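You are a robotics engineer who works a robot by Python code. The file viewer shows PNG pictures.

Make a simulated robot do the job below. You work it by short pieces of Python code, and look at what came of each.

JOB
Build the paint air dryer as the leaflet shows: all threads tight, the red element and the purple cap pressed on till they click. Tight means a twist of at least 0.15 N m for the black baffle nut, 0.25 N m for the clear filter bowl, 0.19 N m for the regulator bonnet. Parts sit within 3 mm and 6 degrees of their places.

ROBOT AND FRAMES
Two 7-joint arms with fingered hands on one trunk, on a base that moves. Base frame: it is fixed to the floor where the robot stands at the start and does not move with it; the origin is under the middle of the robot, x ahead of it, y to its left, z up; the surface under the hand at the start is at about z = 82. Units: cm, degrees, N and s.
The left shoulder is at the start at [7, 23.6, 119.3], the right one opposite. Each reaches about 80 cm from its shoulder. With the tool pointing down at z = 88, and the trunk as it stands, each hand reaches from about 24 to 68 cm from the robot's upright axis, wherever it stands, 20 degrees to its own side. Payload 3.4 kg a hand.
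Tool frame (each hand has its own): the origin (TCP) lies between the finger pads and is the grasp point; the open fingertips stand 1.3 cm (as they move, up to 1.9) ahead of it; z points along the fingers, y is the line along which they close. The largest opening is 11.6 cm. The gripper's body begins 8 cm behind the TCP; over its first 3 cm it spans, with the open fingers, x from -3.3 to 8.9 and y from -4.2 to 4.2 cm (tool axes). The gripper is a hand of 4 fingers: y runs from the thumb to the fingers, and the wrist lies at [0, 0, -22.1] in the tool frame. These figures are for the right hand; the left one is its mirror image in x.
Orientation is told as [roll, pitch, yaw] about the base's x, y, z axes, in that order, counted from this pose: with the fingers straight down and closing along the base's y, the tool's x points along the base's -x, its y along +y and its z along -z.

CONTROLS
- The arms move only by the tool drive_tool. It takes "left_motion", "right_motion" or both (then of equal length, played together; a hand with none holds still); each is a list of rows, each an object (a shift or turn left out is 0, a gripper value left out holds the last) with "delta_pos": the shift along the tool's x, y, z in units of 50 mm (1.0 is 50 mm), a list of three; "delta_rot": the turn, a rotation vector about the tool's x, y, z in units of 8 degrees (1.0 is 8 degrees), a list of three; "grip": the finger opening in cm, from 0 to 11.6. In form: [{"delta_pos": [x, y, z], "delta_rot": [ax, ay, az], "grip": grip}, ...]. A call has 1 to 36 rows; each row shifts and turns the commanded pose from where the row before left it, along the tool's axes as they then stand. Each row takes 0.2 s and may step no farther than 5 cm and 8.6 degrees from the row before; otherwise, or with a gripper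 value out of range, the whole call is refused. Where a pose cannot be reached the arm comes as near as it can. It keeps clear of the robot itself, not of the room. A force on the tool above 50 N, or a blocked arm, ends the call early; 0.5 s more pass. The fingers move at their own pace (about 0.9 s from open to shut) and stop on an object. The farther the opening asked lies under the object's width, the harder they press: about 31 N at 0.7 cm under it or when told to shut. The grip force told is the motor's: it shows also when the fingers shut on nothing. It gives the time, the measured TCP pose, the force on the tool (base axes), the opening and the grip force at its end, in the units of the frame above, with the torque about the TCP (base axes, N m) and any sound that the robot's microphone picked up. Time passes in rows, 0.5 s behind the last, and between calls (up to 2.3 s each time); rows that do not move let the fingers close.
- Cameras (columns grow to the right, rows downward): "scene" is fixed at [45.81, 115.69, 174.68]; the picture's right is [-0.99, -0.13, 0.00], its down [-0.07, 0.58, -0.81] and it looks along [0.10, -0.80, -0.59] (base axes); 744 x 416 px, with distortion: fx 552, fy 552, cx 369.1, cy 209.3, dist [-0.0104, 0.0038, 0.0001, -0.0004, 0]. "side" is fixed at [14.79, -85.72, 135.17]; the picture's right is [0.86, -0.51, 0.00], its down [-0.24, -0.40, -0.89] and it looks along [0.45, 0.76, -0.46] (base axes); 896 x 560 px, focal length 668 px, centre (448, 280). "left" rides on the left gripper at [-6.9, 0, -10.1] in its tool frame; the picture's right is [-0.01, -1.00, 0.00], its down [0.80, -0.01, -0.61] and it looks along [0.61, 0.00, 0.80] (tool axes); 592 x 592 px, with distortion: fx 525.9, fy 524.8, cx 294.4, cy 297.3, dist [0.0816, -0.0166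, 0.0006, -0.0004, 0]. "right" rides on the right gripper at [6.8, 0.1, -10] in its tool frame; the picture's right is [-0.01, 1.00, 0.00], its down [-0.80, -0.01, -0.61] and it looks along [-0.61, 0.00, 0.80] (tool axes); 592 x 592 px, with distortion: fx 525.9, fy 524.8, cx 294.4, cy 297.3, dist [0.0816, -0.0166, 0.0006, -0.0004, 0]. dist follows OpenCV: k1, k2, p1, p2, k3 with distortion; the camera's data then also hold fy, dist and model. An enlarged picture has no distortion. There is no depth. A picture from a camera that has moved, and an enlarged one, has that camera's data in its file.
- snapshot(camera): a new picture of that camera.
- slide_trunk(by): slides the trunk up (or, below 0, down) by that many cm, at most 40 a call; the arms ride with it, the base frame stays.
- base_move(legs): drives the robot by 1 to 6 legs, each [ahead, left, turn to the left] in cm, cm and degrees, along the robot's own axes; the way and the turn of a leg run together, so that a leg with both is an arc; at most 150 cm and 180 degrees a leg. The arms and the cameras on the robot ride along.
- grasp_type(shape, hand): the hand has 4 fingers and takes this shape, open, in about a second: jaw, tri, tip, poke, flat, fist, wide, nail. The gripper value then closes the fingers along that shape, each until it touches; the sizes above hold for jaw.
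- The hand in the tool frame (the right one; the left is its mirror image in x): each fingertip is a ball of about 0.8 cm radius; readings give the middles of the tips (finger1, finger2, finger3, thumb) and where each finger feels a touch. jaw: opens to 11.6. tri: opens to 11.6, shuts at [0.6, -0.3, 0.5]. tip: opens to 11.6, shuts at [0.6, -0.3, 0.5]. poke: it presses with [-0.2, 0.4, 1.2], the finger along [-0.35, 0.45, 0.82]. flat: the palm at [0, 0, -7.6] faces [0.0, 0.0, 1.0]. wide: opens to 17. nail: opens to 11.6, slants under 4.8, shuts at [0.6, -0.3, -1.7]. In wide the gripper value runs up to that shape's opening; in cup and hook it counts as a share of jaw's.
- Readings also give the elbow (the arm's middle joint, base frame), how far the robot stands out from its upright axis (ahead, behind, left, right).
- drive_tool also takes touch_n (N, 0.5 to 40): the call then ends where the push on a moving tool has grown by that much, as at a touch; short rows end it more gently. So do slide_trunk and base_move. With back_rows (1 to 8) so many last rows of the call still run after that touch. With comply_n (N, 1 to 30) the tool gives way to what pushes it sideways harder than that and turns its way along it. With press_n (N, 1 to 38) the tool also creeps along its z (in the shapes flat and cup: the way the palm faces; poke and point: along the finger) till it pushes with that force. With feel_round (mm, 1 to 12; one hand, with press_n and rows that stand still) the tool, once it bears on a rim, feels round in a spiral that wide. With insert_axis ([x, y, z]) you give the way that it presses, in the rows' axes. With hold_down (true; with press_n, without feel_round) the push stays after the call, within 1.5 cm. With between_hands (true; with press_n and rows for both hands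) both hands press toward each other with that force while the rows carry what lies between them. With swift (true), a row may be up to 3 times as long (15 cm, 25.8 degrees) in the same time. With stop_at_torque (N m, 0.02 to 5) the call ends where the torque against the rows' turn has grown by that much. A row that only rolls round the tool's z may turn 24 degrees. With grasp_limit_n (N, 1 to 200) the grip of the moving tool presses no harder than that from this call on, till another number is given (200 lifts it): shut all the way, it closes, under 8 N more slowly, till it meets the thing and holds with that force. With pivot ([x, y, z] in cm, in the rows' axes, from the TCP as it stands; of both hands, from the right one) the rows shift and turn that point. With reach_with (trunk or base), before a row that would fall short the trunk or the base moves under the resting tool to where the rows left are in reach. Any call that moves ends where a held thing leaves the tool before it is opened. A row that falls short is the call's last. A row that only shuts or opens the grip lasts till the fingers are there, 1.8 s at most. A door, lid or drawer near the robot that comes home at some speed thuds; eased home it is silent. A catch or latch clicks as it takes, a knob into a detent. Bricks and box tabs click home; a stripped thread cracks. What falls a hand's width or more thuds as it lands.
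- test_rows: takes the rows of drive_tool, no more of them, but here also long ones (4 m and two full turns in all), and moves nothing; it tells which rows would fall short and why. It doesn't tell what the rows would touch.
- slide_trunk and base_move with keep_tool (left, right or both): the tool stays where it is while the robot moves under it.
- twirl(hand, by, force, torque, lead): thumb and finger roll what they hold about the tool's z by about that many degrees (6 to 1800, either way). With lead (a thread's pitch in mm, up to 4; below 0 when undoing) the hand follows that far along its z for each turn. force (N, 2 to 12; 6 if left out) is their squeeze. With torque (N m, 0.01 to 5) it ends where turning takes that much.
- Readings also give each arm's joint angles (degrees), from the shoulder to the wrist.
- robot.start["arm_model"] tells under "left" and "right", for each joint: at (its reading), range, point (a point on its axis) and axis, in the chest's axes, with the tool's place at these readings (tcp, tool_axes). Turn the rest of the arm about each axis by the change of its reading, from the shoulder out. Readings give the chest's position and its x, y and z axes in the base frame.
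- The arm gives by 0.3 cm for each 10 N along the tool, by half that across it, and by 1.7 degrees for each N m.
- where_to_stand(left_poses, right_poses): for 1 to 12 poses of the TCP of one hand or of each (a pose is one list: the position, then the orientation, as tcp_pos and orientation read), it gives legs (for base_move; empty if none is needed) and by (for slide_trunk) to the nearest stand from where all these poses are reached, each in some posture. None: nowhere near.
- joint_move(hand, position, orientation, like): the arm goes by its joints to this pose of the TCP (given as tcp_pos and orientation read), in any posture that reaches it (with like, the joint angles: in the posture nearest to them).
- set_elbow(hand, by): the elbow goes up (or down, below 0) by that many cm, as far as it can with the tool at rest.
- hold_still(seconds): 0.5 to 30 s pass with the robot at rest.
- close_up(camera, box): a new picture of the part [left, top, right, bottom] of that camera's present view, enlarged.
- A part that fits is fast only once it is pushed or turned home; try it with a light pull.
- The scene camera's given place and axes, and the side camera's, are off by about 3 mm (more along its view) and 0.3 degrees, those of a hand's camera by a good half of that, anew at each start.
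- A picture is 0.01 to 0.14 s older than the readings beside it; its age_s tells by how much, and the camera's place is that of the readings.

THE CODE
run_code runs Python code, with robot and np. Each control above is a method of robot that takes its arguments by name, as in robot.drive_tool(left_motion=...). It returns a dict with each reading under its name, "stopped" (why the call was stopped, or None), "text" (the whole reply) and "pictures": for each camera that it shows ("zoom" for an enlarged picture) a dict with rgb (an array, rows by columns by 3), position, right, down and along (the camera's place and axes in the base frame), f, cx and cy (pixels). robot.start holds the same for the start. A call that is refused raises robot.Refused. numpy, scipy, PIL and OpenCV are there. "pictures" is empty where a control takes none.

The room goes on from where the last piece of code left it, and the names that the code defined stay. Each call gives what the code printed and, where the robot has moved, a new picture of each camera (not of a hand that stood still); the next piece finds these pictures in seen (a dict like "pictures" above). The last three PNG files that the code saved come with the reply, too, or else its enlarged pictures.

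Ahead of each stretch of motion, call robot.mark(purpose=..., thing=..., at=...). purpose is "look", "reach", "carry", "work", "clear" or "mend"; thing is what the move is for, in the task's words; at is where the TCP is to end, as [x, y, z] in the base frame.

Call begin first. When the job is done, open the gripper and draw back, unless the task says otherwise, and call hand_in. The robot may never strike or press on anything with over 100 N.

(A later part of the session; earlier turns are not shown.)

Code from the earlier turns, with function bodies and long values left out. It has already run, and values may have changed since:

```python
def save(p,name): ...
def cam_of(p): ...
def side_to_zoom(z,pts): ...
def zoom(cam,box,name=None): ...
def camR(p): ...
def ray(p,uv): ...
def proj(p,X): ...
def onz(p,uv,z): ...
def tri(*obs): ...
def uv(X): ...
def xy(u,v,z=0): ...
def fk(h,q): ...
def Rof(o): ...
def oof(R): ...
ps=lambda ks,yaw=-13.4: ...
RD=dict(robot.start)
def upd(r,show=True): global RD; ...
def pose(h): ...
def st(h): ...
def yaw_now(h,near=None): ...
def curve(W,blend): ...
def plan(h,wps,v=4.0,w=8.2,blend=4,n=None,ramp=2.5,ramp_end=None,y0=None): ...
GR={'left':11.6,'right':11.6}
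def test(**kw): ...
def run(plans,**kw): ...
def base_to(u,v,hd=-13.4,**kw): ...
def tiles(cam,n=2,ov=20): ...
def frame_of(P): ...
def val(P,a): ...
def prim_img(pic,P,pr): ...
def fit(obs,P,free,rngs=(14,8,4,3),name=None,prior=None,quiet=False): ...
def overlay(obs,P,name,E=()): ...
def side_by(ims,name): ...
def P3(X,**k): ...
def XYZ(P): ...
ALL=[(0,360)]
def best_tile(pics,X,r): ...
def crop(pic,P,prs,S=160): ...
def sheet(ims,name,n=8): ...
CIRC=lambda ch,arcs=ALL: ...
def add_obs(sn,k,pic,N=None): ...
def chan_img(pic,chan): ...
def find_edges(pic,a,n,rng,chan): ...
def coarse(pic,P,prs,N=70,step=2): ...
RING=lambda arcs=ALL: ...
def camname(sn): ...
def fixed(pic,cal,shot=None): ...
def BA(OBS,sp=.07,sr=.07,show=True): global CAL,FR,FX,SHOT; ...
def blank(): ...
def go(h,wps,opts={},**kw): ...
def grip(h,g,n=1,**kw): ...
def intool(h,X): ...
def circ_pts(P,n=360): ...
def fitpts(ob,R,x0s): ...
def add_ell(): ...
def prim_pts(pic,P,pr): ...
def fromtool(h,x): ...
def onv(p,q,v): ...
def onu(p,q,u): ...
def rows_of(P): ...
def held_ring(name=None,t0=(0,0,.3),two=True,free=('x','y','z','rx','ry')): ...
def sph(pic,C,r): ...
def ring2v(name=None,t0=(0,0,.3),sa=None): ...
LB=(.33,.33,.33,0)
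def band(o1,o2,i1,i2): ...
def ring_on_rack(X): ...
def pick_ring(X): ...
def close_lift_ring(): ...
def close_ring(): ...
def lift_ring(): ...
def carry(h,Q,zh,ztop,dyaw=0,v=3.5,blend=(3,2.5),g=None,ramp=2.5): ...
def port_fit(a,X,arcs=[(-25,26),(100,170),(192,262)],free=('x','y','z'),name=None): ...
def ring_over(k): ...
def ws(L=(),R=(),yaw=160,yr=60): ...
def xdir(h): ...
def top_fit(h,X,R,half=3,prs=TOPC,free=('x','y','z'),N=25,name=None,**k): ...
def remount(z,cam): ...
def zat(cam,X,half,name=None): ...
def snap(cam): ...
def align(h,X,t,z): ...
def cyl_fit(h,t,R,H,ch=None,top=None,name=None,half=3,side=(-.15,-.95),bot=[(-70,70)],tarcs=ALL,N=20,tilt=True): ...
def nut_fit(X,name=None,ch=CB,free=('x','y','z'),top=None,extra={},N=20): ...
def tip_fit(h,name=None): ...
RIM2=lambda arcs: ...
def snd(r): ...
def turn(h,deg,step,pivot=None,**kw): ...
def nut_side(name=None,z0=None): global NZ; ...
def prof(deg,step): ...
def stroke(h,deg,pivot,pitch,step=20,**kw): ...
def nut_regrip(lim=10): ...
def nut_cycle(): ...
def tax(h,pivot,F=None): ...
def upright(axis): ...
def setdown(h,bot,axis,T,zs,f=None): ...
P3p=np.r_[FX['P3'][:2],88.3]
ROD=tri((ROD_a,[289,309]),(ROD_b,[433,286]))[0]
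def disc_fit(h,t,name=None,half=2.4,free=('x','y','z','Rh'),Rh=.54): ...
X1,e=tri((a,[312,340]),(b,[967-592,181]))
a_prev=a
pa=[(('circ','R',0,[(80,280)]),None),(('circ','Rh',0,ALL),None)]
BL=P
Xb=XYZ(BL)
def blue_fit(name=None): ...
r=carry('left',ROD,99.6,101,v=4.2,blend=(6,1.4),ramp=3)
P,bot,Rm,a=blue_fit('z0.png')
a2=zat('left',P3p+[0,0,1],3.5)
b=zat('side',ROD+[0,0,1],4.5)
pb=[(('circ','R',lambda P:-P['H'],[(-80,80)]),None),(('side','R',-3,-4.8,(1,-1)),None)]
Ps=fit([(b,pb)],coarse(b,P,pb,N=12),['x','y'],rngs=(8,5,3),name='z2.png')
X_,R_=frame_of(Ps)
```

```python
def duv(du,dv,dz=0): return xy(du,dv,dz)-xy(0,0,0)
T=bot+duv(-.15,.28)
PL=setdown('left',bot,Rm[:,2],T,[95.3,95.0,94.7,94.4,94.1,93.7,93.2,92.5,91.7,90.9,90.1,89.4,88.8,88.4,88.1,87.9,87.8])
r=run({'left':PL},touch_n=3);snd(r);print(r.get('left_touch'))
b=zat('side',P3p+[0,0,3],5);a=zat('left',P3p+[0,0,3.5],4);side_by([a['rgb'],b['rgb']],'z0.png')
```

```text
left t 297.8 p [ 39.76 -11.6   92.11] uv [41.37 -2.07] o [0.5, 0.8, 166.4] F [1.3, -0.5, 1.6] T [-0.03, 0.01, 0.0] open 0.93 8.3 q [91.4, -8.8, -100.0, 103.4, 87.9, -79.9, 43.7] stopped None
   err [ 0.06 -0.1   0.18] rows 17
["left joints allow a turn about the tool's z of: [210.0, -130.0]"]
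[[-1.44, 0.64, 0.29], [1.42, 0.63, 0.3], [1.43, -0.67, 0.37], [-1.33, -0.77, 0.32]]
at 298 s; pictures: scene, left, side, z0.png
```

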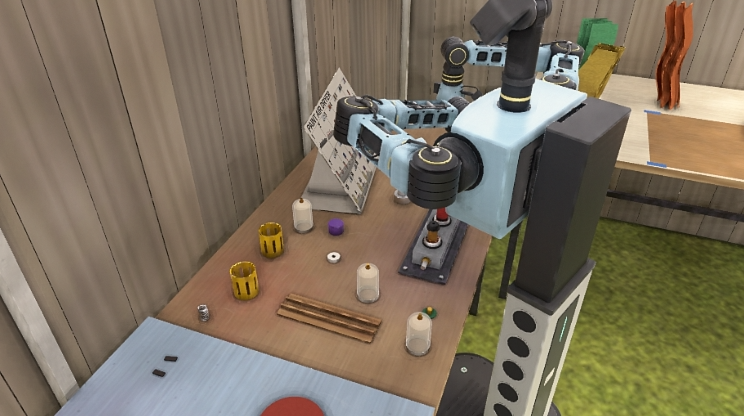

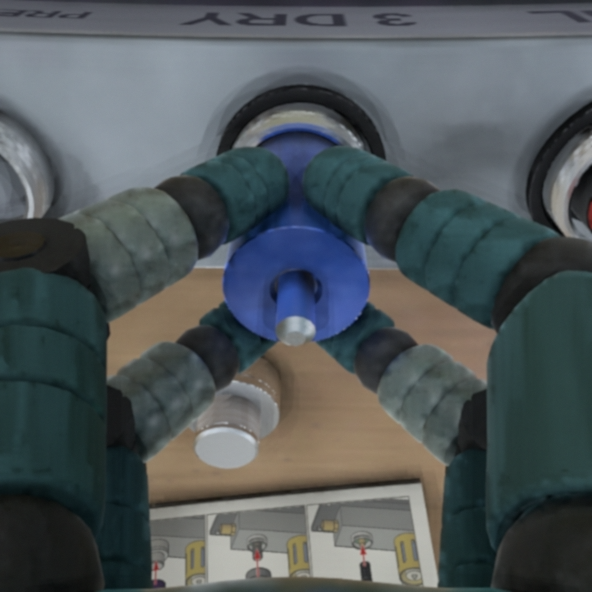

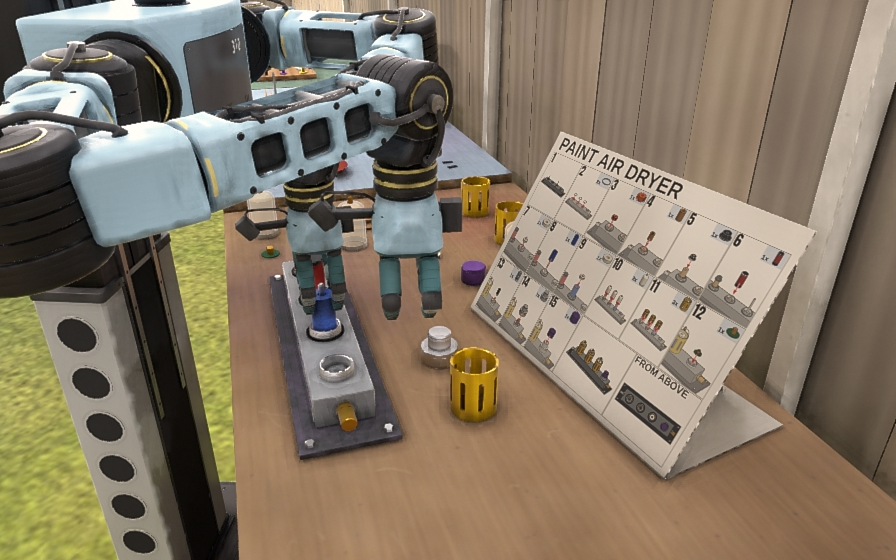

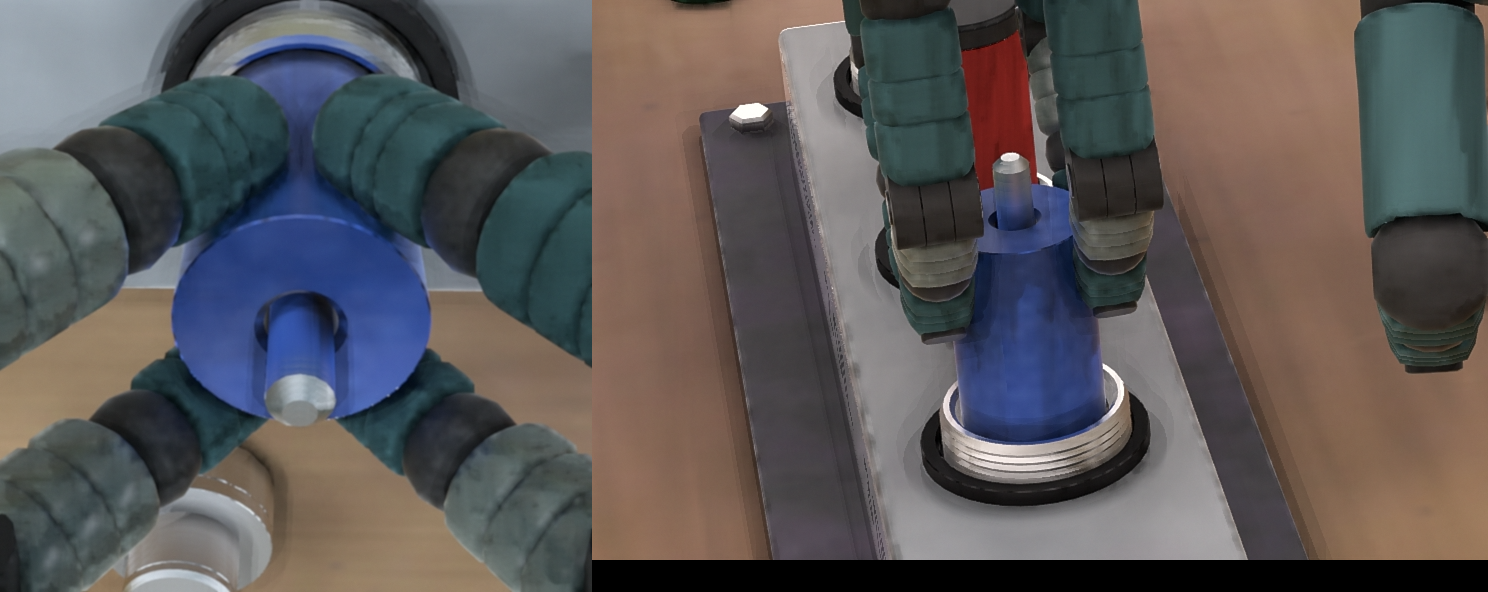

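```python
Xw=xy(64.6,26.2,82.88)
robot.mark(purpose='clear',thing='blue cartridge',at=[ROD[0],ROD[1],98])
r=upd(robot.drive_tool(left_motion=[dict(delta_pos=[0,0,0],grip=3.6)]));GR['left']=3.6;snd(r)
robot.mark(purpose='reach',thing='white disc',at=[Xw[0],Xw[1],81.2])
p=pose('left')[0]
PL=plan('left',[([p[0],p[1],99],0),([Xw[0],Xw[1],97],0,5),([Xw[0],Xw[1],89],0,7)],v=4.2,blend=[2.5,5])
t=test(left=PL);print(t)
if t.startswith('every'):
    r=run({'left':PL})
    r=upd(robot.grasp_type(shape='nail',hand='left'));GR['left']=RD['left_opening']
    Pw=top_fit('left',Xw,1.59,half=2.6,N=50,name='z0.png')
    b=zat('side',P3p+[0,0,3],5);save(b,'z1.png')
```

```text
["left joints allow a turn about the tool's z of: [210.0, -130.0]"]
every row is in reach
left fingertips at the last pose, as now bent (base frame): [[66.4, 8.2, 88.5], [70.1, 7.4, 88.6], [71.3, 12.5, 88.5], [67.8, 13.4, 88.5]]
left t 303.4 p [69.03 10.47 88.99] uv [64.72 26.18] o [-0.1, 0.0, 166.1] F [-0.1, -0.4, -0.2] T [0.02, -0.01, -0.01] open 6.92 0.2 q [88.0, 66.1, -104.5, 127.4, 79.1, -77.5, -6.2] stopped None
   err [ 0.12 -0.05 -0.01] rows 15
{'x': 68.746, 'y': 10.613, 'z': 82.903, 'R': 1.59} n 87 med 0.35 in1.5 1.0
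  top [64.42 26.26 82.9 ] in tool [-0.26 -0.03  6.04]
at 304 s; pictures: scene, left, side, z0.png, z1.png
```

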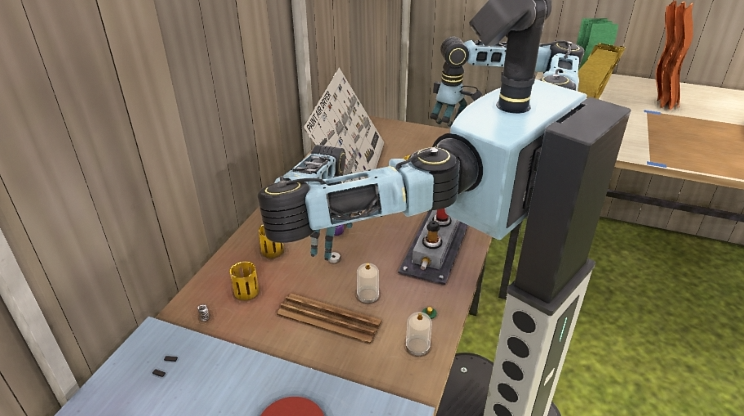

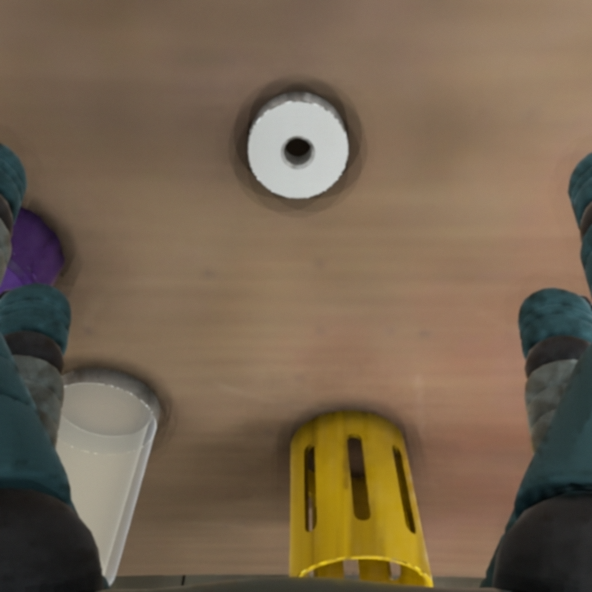

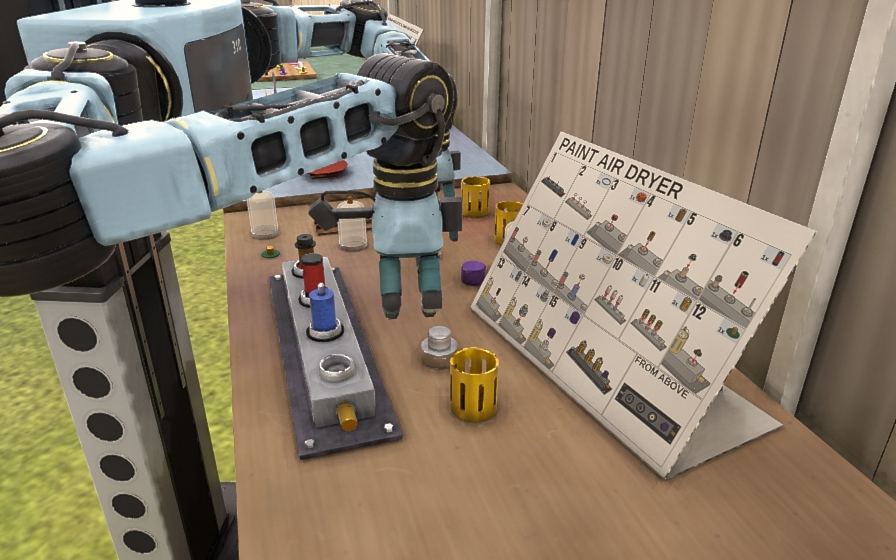

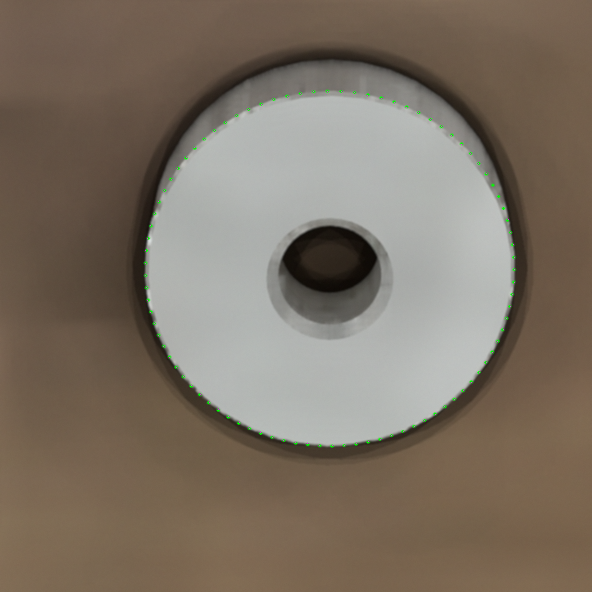

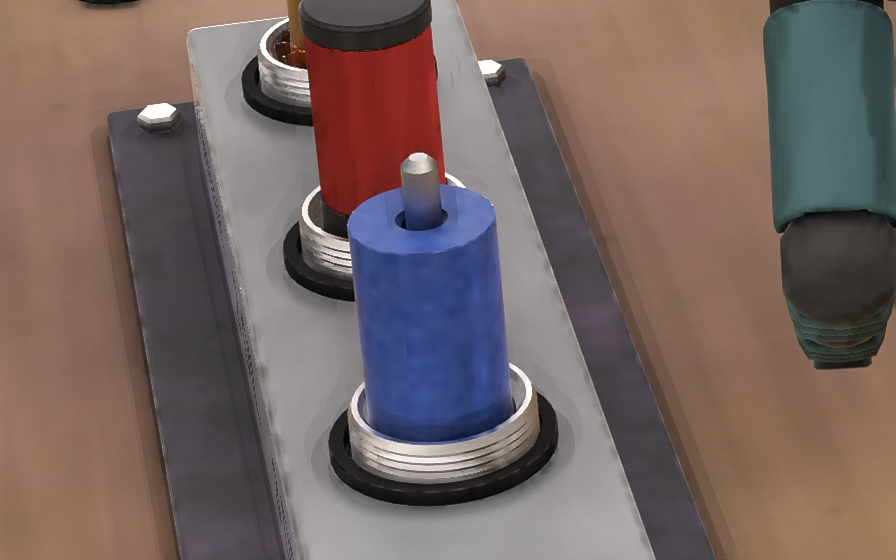

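```python
Xw=XYZ(Pw)
r=go('left',[([Xw[0],Xw[1],85],0,3.0),([Xw[0],Xw[1],82.2],0)],v=1.3,blend=.8,ramp=1.5,ramp_end=1.5)
Pw=top_fit('left',Xw,1.59,half=2.6,N=16);Xw=XYZ(Pw)
r=go('left',[([Xw[0],Xw[1],81.1],0)],v=.4,ramp=1,ramp_end=1,opts=dict(touch_n=3))
t=intool('left',top_fit('left',Xw,1.59,half=2.6,N=10) and Xw)
print(RD['left_fingertips'],r.get('left_touch'),t)
r=upd(robot.drive_tool(left_motion=[dict(delta_pos=[0,0,0],grip=0)]+[dict(delta_pos=[0,0,0])]*3,grasp_limit_n=3,press_n=3));GR['left']=0
st('left');print(RD['left_fingertips'],r.get('left_touch'),r.get('left_mean force'));snd(r)
Pd=disc_fit('left',[0,0,-1.7],'z0.png')
```

```text
left t 306.4 p [68.66 10.49 82.22] uv [64.36 26.12] o [-0.1, 0.0, 166.1] F [0.9, -0.4, 1.3] T [-0.01, 0.01, 0.05] open 2.99 0.0 q [79.6, 62.2, -108.2, 122.1, 70.2, -69.7, -4.5] stopped None
   err [-0.09 -0.12  0.02] rows 7
{'x': 68.784, 'y': 10.634, 'z': 82.878, 'R': 1.59} n 83 med 0.4 in1.5 0.95
  top [64.45 26.28 82.88] in tool [ 0.09 -0.17 -0.66]
left t 307.7 p [68.71 10.54 81.16] uv [64.4  26.18] o [0.0, 0.1, 166.2] F [0.6, -0.2, 1.6] T [-0.01, 0.01, 0.04] open 2.96 0.0 q [79.5, 61.5, -110.3, 120.8, 69.2, -67.7, -4.4] stopped None
   err [-0.07 -0.09  0.06] rows 4
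{'x': 68.704, 'y': 10.543, 'z': 82.867, 'R': 1.59} n 84 med 0.24 in1.5 0.98
  top [64.39 26.18 82.87] in tool [-0.   -0.   -1.71]
[[-1.88, 2.17, -1.68], [1.91, 2.32, -1.7], [1.88, -2.3, -1.67], [-1.98, -2.28, -1.69]] [None, [1.78, 2.21, -0.84], [1.77, -2.1, -0.74], None] [ 0.05 -0.11 -1.72]
left t 310.3 p [68.72 10.63 80.96] uv [64.39 26.27] o [0.0, 0.1, 166.2] F [0.8, 0.5, 5.1] T [0.02, -0.02, -0.01] open 0.78 3.0 q [79.2, 61.2, -110.3, 120.5, 69.0, -67.5, -4.4] stopped None
[[-1.85, 1.06, -1.82], [1.85, 1.17, -1.73], [1.94, -1.05, -1.78], [-1.95, -1.08, -1.76]] [[-1.52, 0.82, -1.51], [1.48, 0.85, -1.61], [1.57, -0.73, -1.29], [-1.48, -0.69, -1.58]] [0.88, 1.24, 3.82]
["left joints allow a turn about the tool's z of: [170.0, -180.0]"]
{'x': 68.712, 'y': 10.593, 'z': 82.858, 'R': 1.59, 'Rh': 0.558, 'rx': 0.0, 'ry': 0.0} n 60 med 0.43 in1.5 0.95
  disc top [64.39 26.23 82.86] in tool [ 0.    0.04 -1.9 ]
at 310 s; pictures: scene, left, side, z0.png
```

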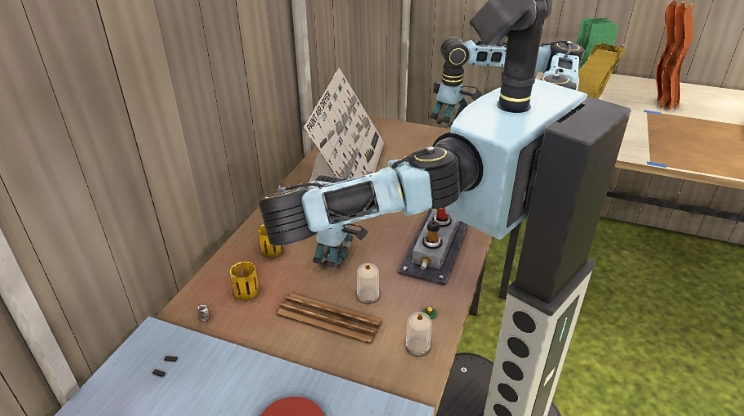

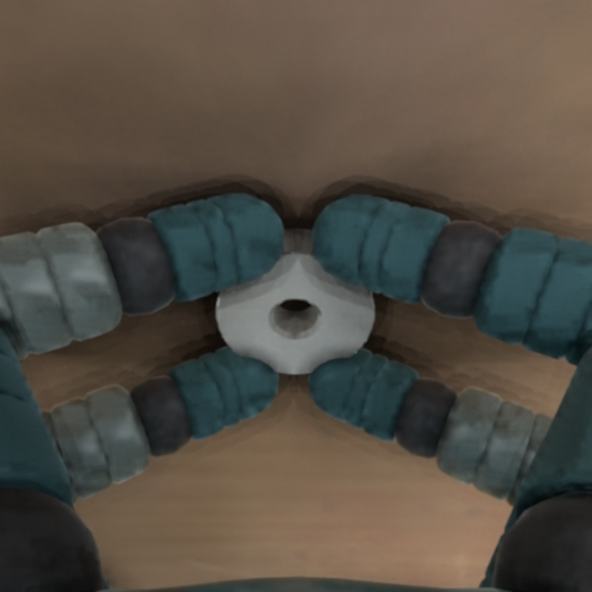

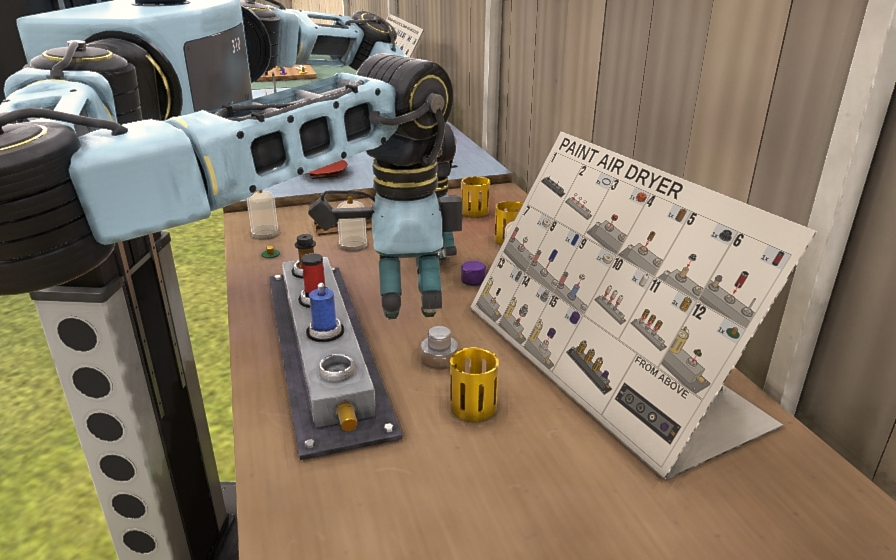

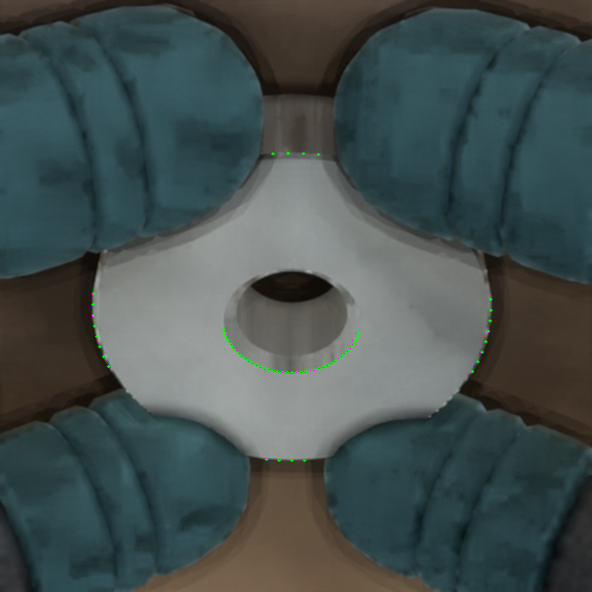

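```python
T=xy(41.35,-2.02,94.3)
robot.mark(purpose='carry',thing='white disc',at=[T[0],T[1],91.9])
r=carry('left',T,94.3,96.2,v=3.2,blend=(5,1.5),ramp=5);snd(r);print(r.get('left_touch'))
Pd=disc_fit('left',[0,0,-1.85],'z0.png')
b=zat('side',ROD+[0,0,.5],3.5);a=zat('left',ROD-[0,0,.5],4);side_by([a['rgb'],b['rgb']],'z1.png')
a2=zat('left',P3p+[0,0,1],3.5)
Pp,prs=port_fit(a2,P3p,arcs=[(-80,80)],free=('x','y'),name='z2.png')
```

```text
left t 315.2 p [ 39.66 -11.55  94.44] uv [41.26 -2.04] o [0.0, 0.1, 166.2] F [0.3, -0.1, -0.4] T [-0.01, 0.02, -0.02] open 0.65 3.5 q [91.2, -8.0, -95.9, 103.8, 89.4, -83.8, 42.9] stopped None
   err [-0.1  -0.    0.14] rows 21
["left joints allow a turn about the tool's z of: [210.0, -130.0]"]
[[-1.29, 0.82, -1.81], [1.42, 0.77, -1.77], [1.41, -0.84, -1.51], [-1.25, -0.68, -1.85]]
{'x': 39.681, 'y': -11.575, 'z': 96.251, 'R': 1.59, 'Rh': 0.554, 'rx': 0.0, 'ry': 0.0} n 49 med 0.24 in1.5 0.9
  disc top [41.28 -2.06 96.25] in tool [ 0.03  0.02 -1.81]
{'x': 39.808, 'y': -11.62, 'z': 88.3, 'R': 2.0} n 35 med 0.26 in1.5 0.97
port [41.42 -2.08 88.3 ]
at 315 s; pictures: scene, left, side, z0.png, z1.png, z2.png
```

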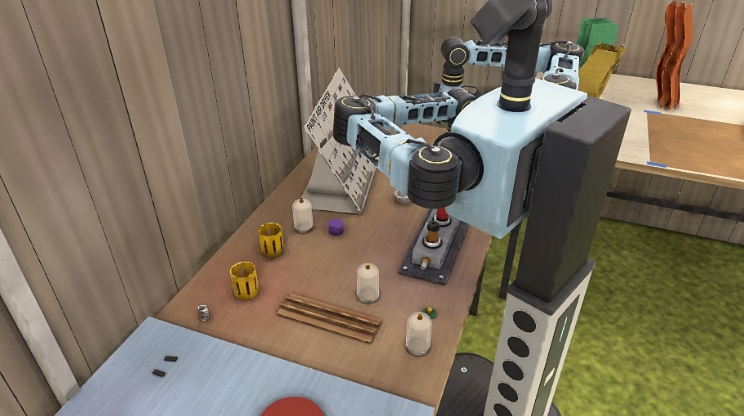

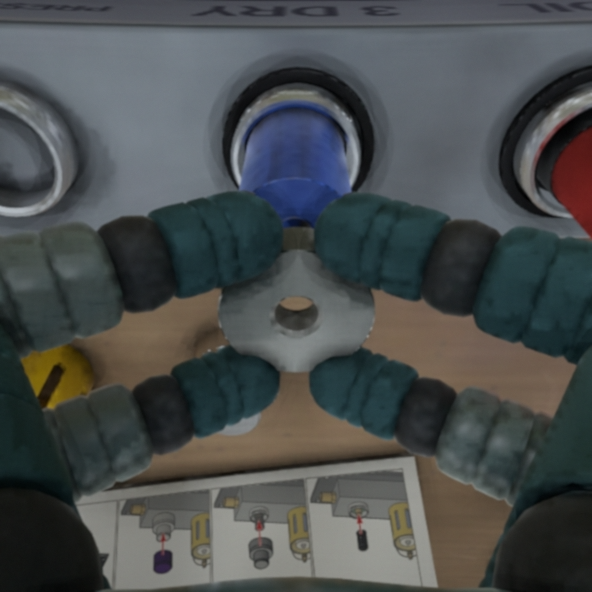

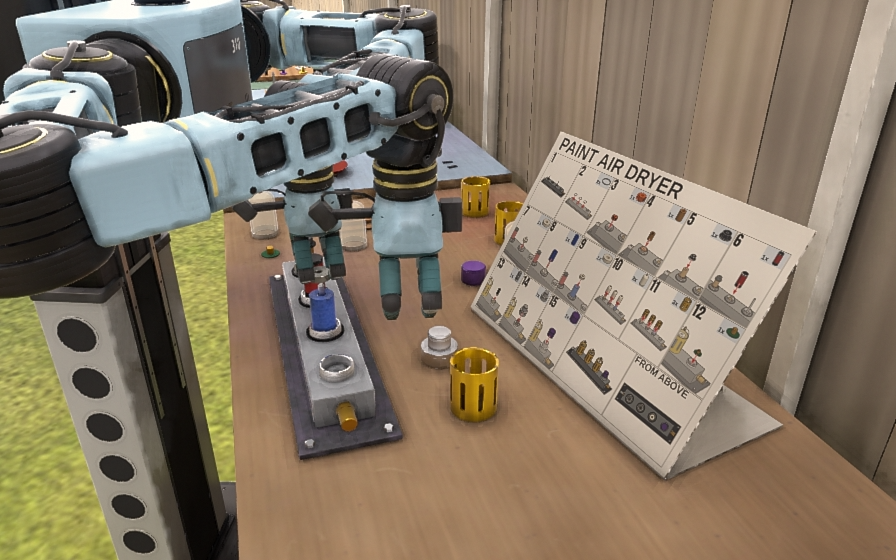

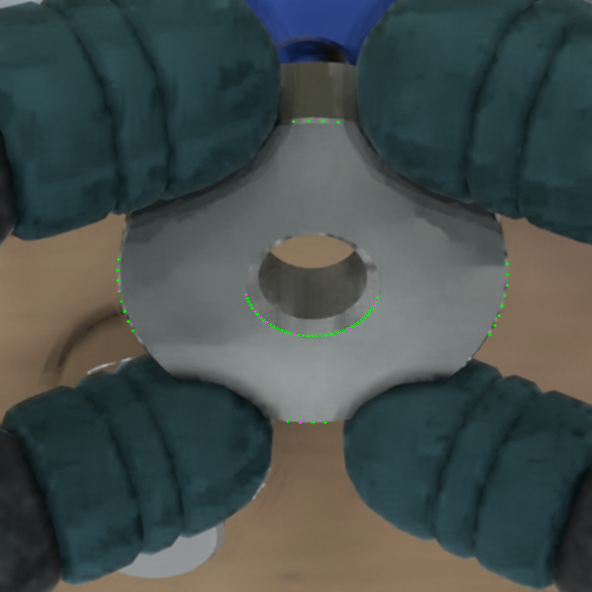

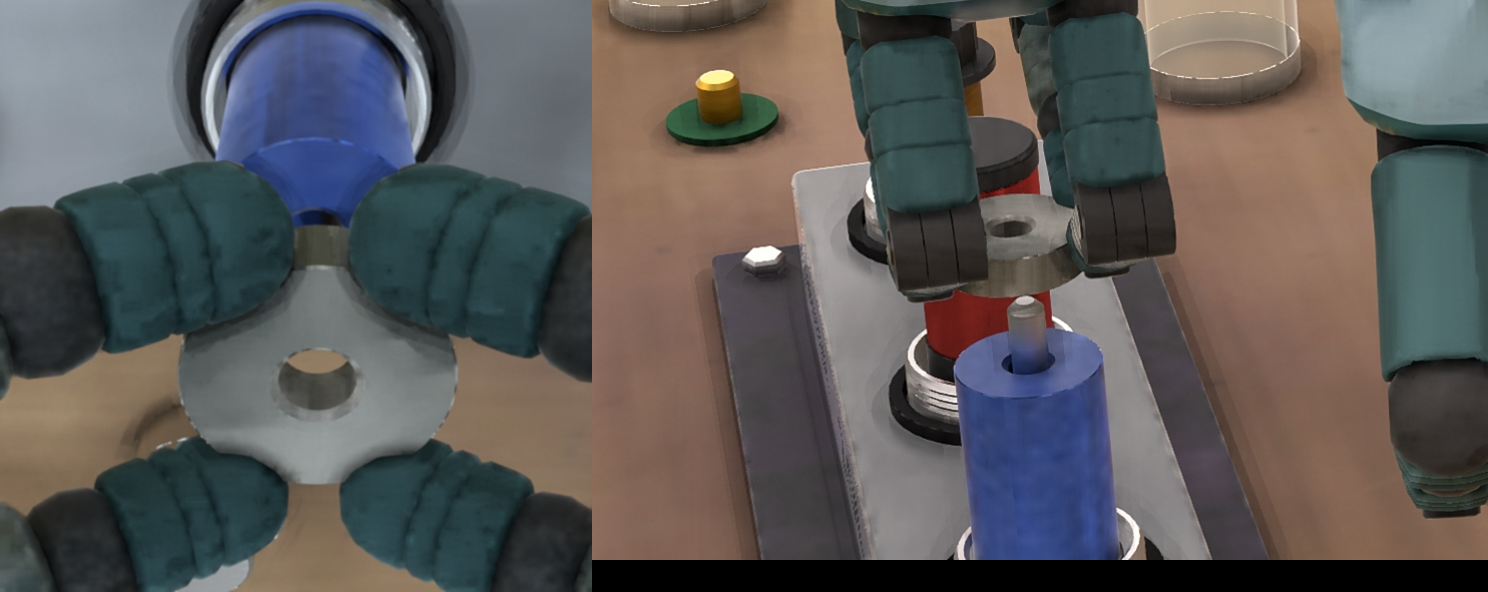

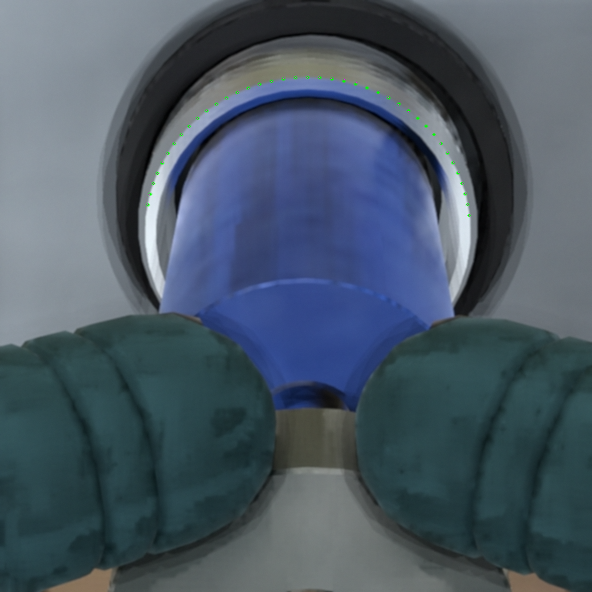

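```python
h_=uv(onv(b,[419,226],-2.17));r_=uv(onv(b,[434,299],-2.17));print(h_,r_)
du=(r_[0]-h_[0]+.14)/2;p=pose('left')[0];T=p+duv(du,0)
r=go('left',[([T[0],T[1],93.9],0),([T[0],T[1],92.0],0)],v=.4,blend=.2,ramp=1.5,ramp_end=1.5,opts=dict(touch_n=3));snd(r);print(r.get('left_touch'))
b=zat('side',ROD+[0,0,-.5],3.5);a=zat('left',ROD-[0,0,.5],3);side_by([a['rgb'],b['rgb']],'z1.png')
```

```text
[41.37 -2.17 96.25] [41.54 -2.17 94.47]
left t 317.8 p [ 39.79 -11.59  91.99] uv [41.39 -2.05] o [0.0, 0.2, 166.1] F [-2.4, -1.5, 0.5] T [-0.04, 0.0, -0.02] open 0.68 2.9 q [89.0, -8.0, -98.9, 103.1, 86.7, -81.6, 42.6] stopped None
   err [-0.02 -0.   -0.01] rows 8
["left joints allow a turn about the tool's z of: [210.0, -130.0]"]
[[-1.43, 0.87, -1.67], [1.36, 0.76, -1.86], [1.31, -0.86, -1.82], [-1.42, -0.71, -1.88]]
at 318 s; pictures: scene, left, side, z1.png
```

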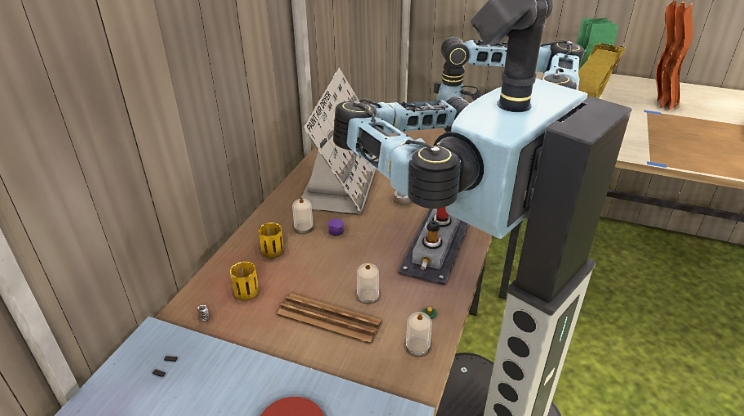

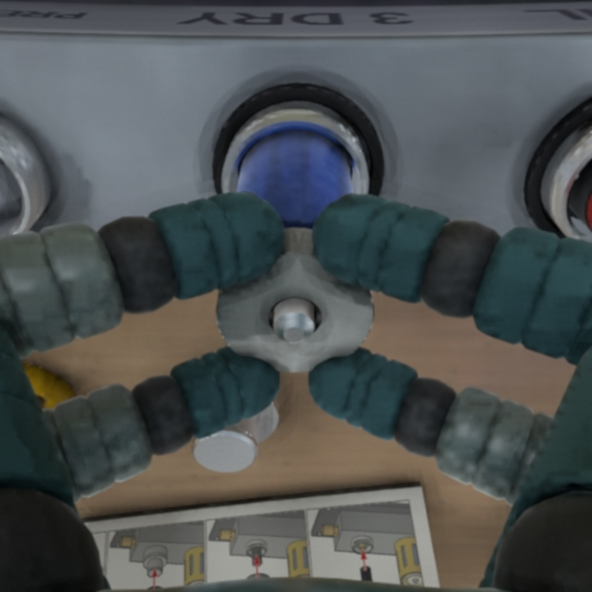

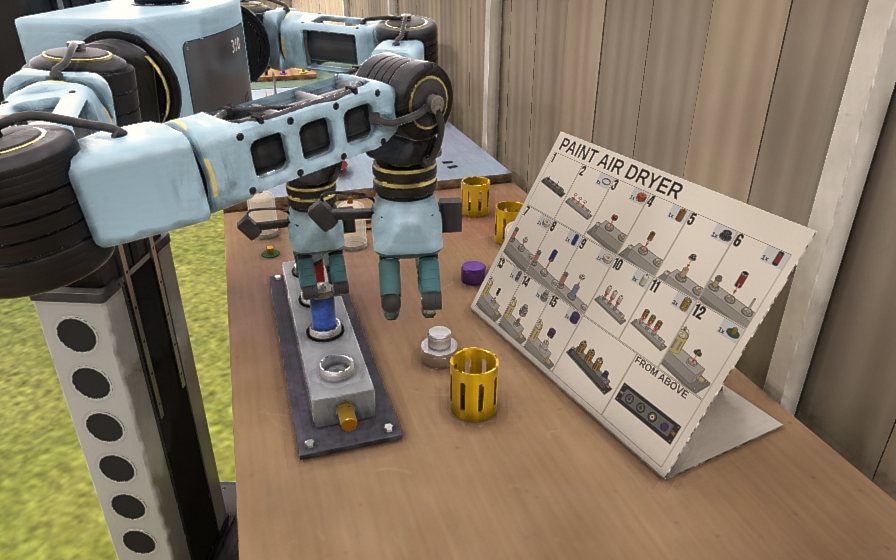

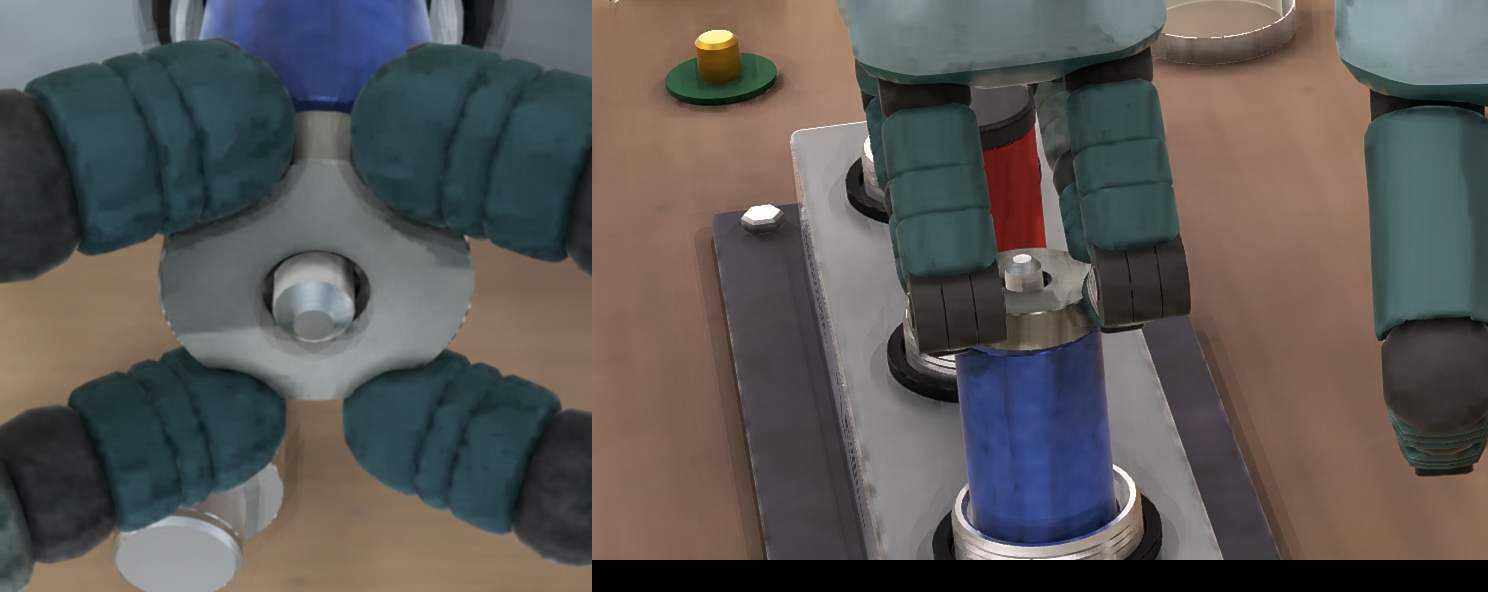

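```python
robot.mark(purpose='clear',thing='white disc',at=[ROD[0],ROD[1],97])
r=upd(robot.drive_tool(left_motion=[dict(delta_pos=[0,0,0],grip=3.2)]));GR['left']=3.2;snd(r)
Xc=xy(77.6,17.3,91.9)
robot.mark(purpose='reach',thing='clear filter bowl',at=[Xc[0],Xc[1],88.2])
p=pose('left')[0]
PL=plan('left',[([p[0],p[1],98],0),(xy(60,19,98.5),0),(xy(75,21,97.5),0,4.5)],v=4.2,blend=[2.5,8])
t=test(left=PL);print(t)
if t.startswith('every'):
    r=run({'left':PL})
    r=upd(robot.grasp_type(shape='jaw',hand='left'));GR['left']=RD['left_opening']
    a=zat('left',Xc-[0,0,4.5],7);c=zat('scene',Xc-[0,0,4.5],6.5);side_by([a['rgb'],c['rgb']],'z0.png')
    b=zat('side',P3p+[0,0,3],5);save(b,'z1.png')
```

```text
["left joints allow a turn about the tool's z of: [210.0, -130.0]"]
every row is in reach
left fingertips at the last pose, as now bent (base frame): [[75.4, 1.2, 99.0], [79.1, 0.3, 99.1], [80.2, 5.0, 98.9], [76.6, 5.9, 99.0]]
left t 323.1 p [77.84  3.   97.46] uv [75.03 20.96] o [0.1, -0.1, 166.2] F [0.5, 0.7, -0.2] T [0.0, -0.01, -0.01] open 4.47 0.0 q [92.7, 50.8, -93.0, 100.8, 91.6, -88.6, -18.9] stopped None
   err [ 0.02 -0.05 -0.04] rows 14
at 324 s; pictures: scene, left, side, z0.png, z1.png
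```

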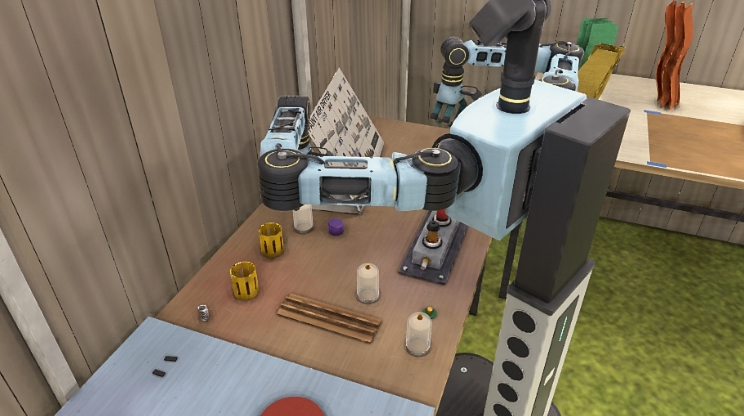

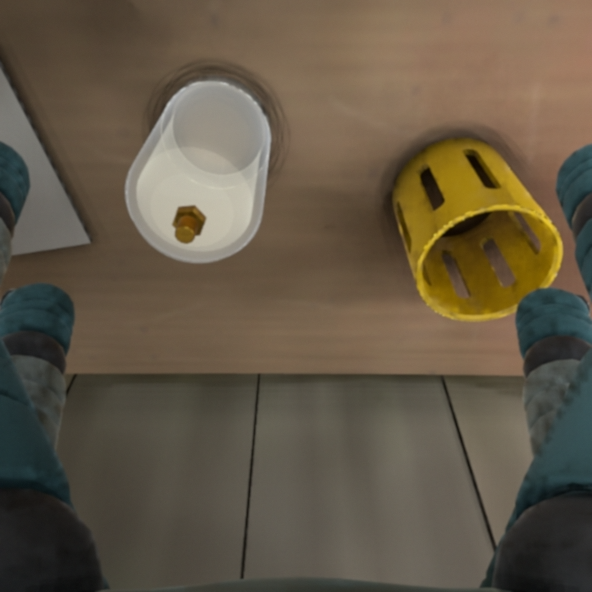

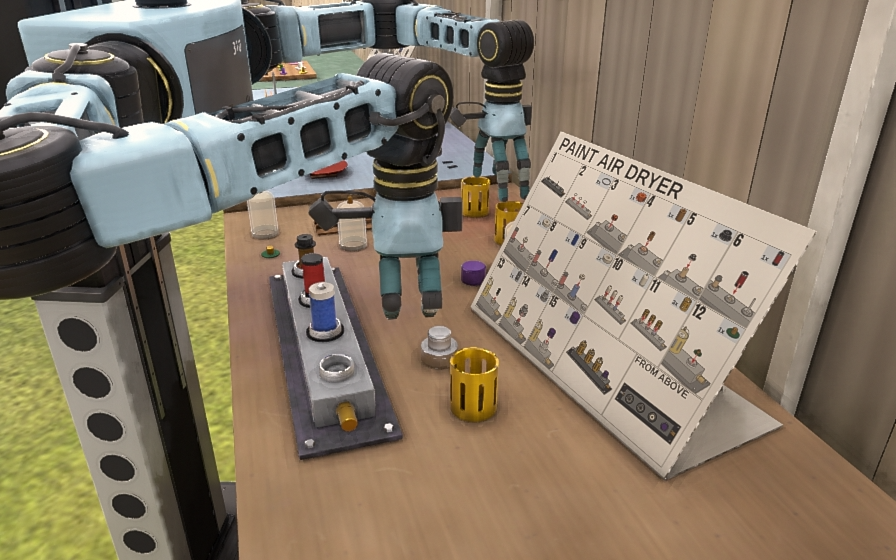

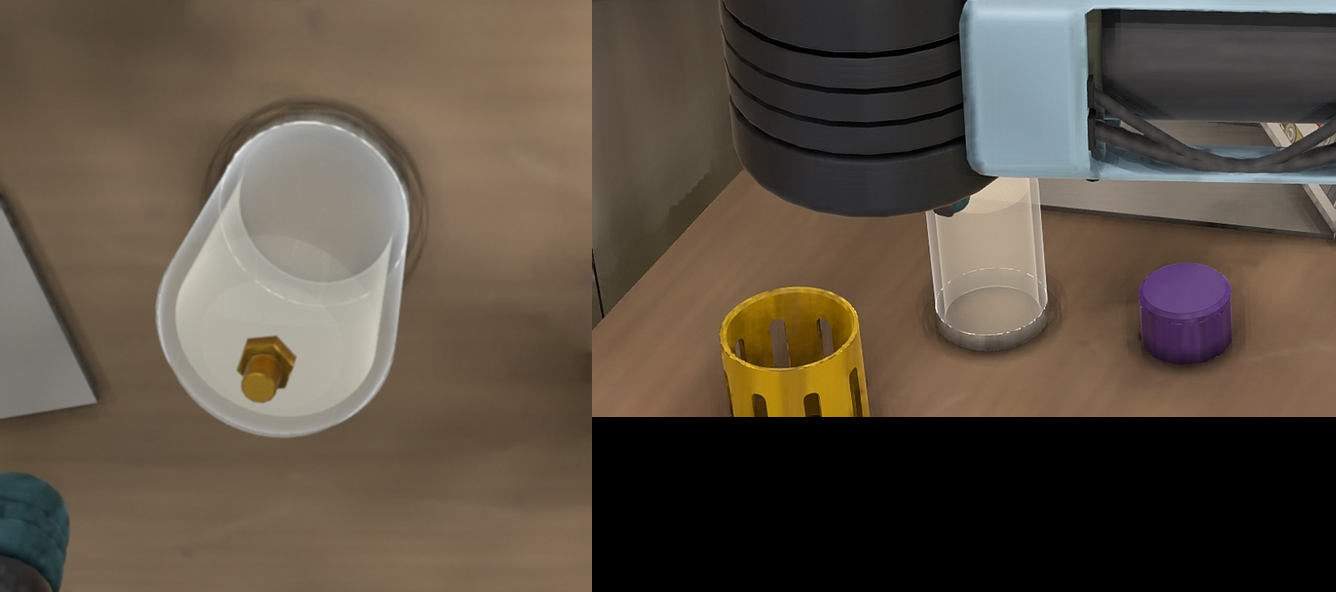

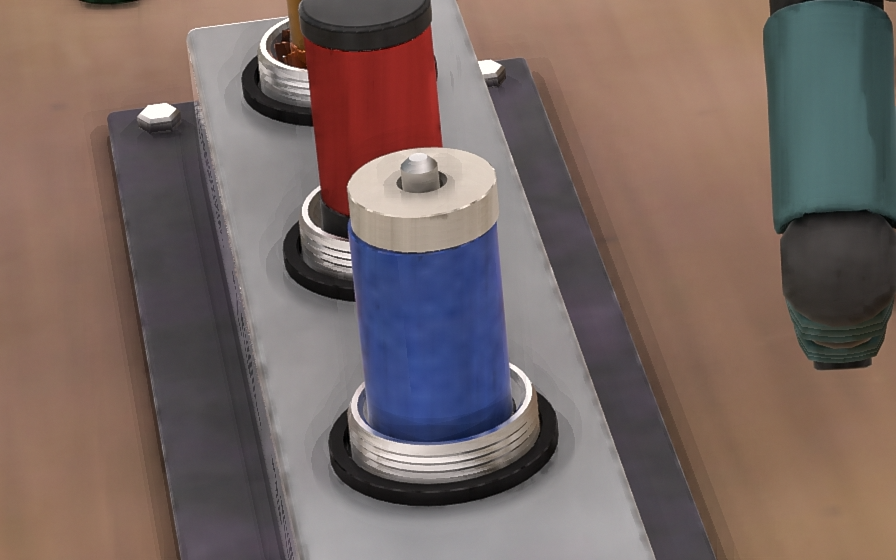

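```python
pl_=remount(seen['left'],'left')
print('tip',uv(onz(a,[260,385],91.9)),'leaflet foot',uv(onz(pl_,[90,242],82.2)),uv(onz(pl_,[0,65],82.2)))
XB=xy(36,46.2,87);b=zat('side',XB,6);c=zat('scene',XB,6);side_by([b['rgb'],c['rgb']],'z0.png');BB=(b,c)
XA=xy(51.6,35.2,87);c2=zat('scene',XA,6);save(c2,'z1.png')
Xg=xy(80.9,28.9,89.05);g=zat('left',Xg,3.8)
pa=[(('circ','R',0,[(90,270)]),None)]
P=coarse(g,P3(Xg,R=2.867),pa,N=50);P=fit([(g,pa)],P,['x','y'],rngs=(10,6,3),name='z2.png');print('gB',uv(XYZ(P)));GB=P
```

```text
tip [77.45 17.14 91.9 ] leaflet foot [83.76  9.47 82.2 ] [74.69  7.77 82.2 ]
{'x': 85.308, 'y': 9.461, 'z': 89.05, 'R': 2.867} n 34 med 0.87 in1.5 0.71
gB [80.79 28.97 89.05]
at 324 s; pictures: z0.png, z1.png, z2.png
```

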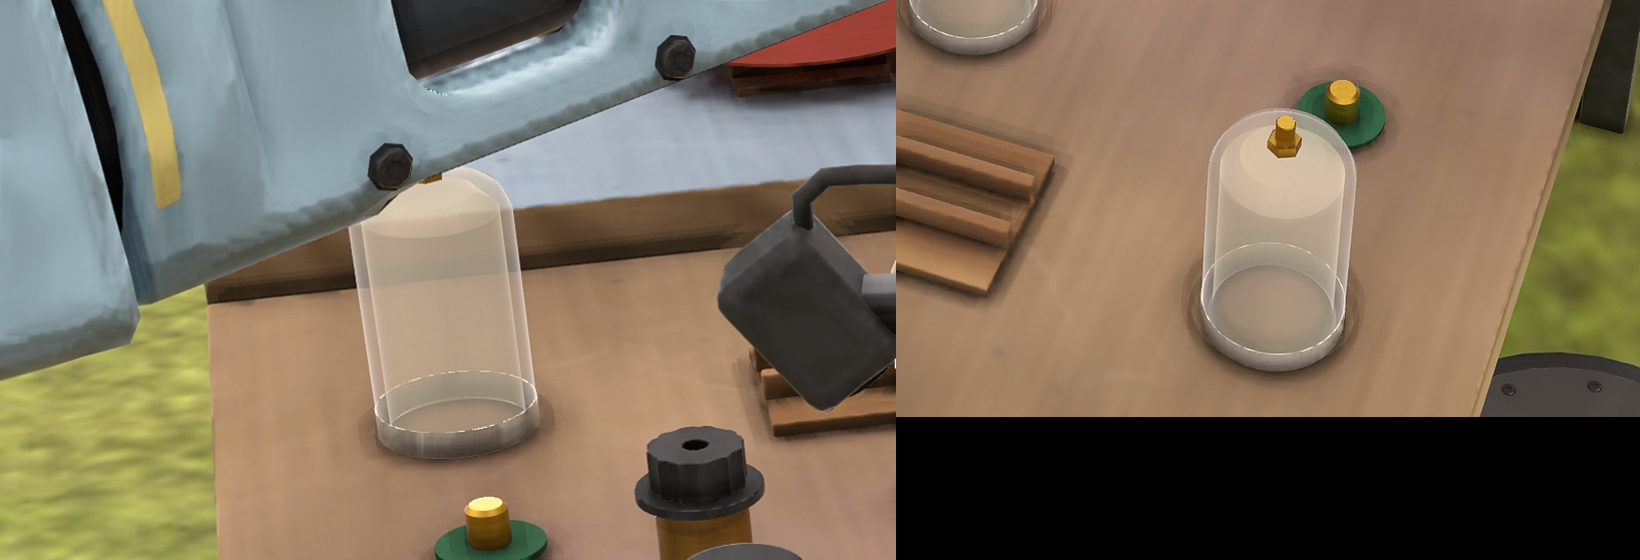

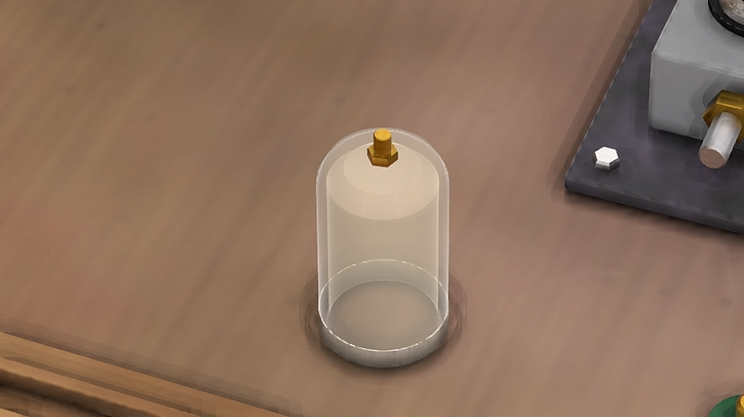

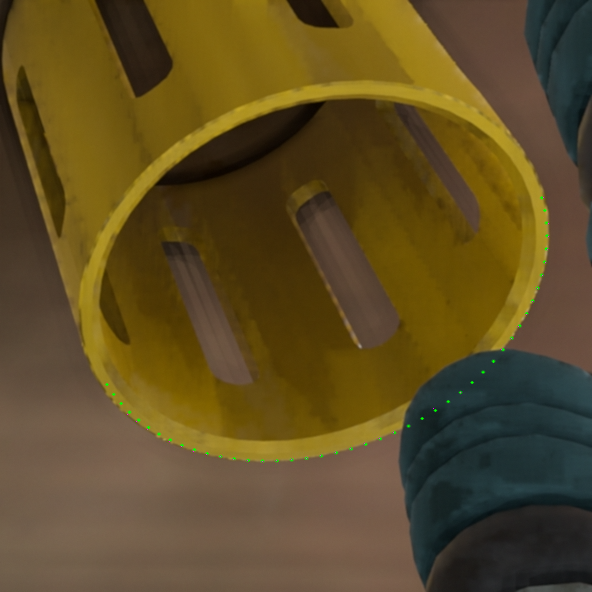

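```python
b,c=BB
pb=[(('circ','Rr',0,[(-80,80)]),None),(('side','R',2.0,6.0,(1,-1)),LB),(('side','Rr',.1,.7,(1,-1)),None)]
P=P3(xy(36,46.2,82.09),Rr=2.42,R=2.38);P=coarse(b,P,pb,N=16)
P=fit([(b,pb),(c,pb)],P,['x','y','R','Rr'],rngs=(12,8,4,3),name='z0.png');print(uv(XYZ(P)));BWB=P
print('tip',uv(onv(c,[1286-896,122],uv(XYZ(P))[1])),'ring top',uv(onv(b,[460,432],uv(XYZ(P))[1]-2.4)))
pa=[(('side','R',1.5,6.0,(1,-1)),LB),(('circ','R',7.0,[(120,240)]),LB)]
Xc=onz(a,[260,385],91.9)
P=fit([(a,pa[:1])],P3(np.r_[Xc[:2],82.09],R=BWB['R']),['x','y'],rngs=(10,6,3),name='z1.png');print(uv(XYZ(P)))
```

```text
{'x': 45.934, 'y': 37.261, 'z': 82.09, 'Rr': 2.376, 'R': 2.376} n 176 med 0.33 in1.5 0.81
[36.05 46.89 82.09]
tip [36.03 46.89 92.77] ring top [36.21 44.49 82.43]
{'x': 78.451, 'y': -0.768, 'z': 82.09, 'R': 2.376} n 23 med 0.22 in1.5 0.91
[76.49 17.43 82.09]
at 324 s; pictures: z0.png, z1.png
```

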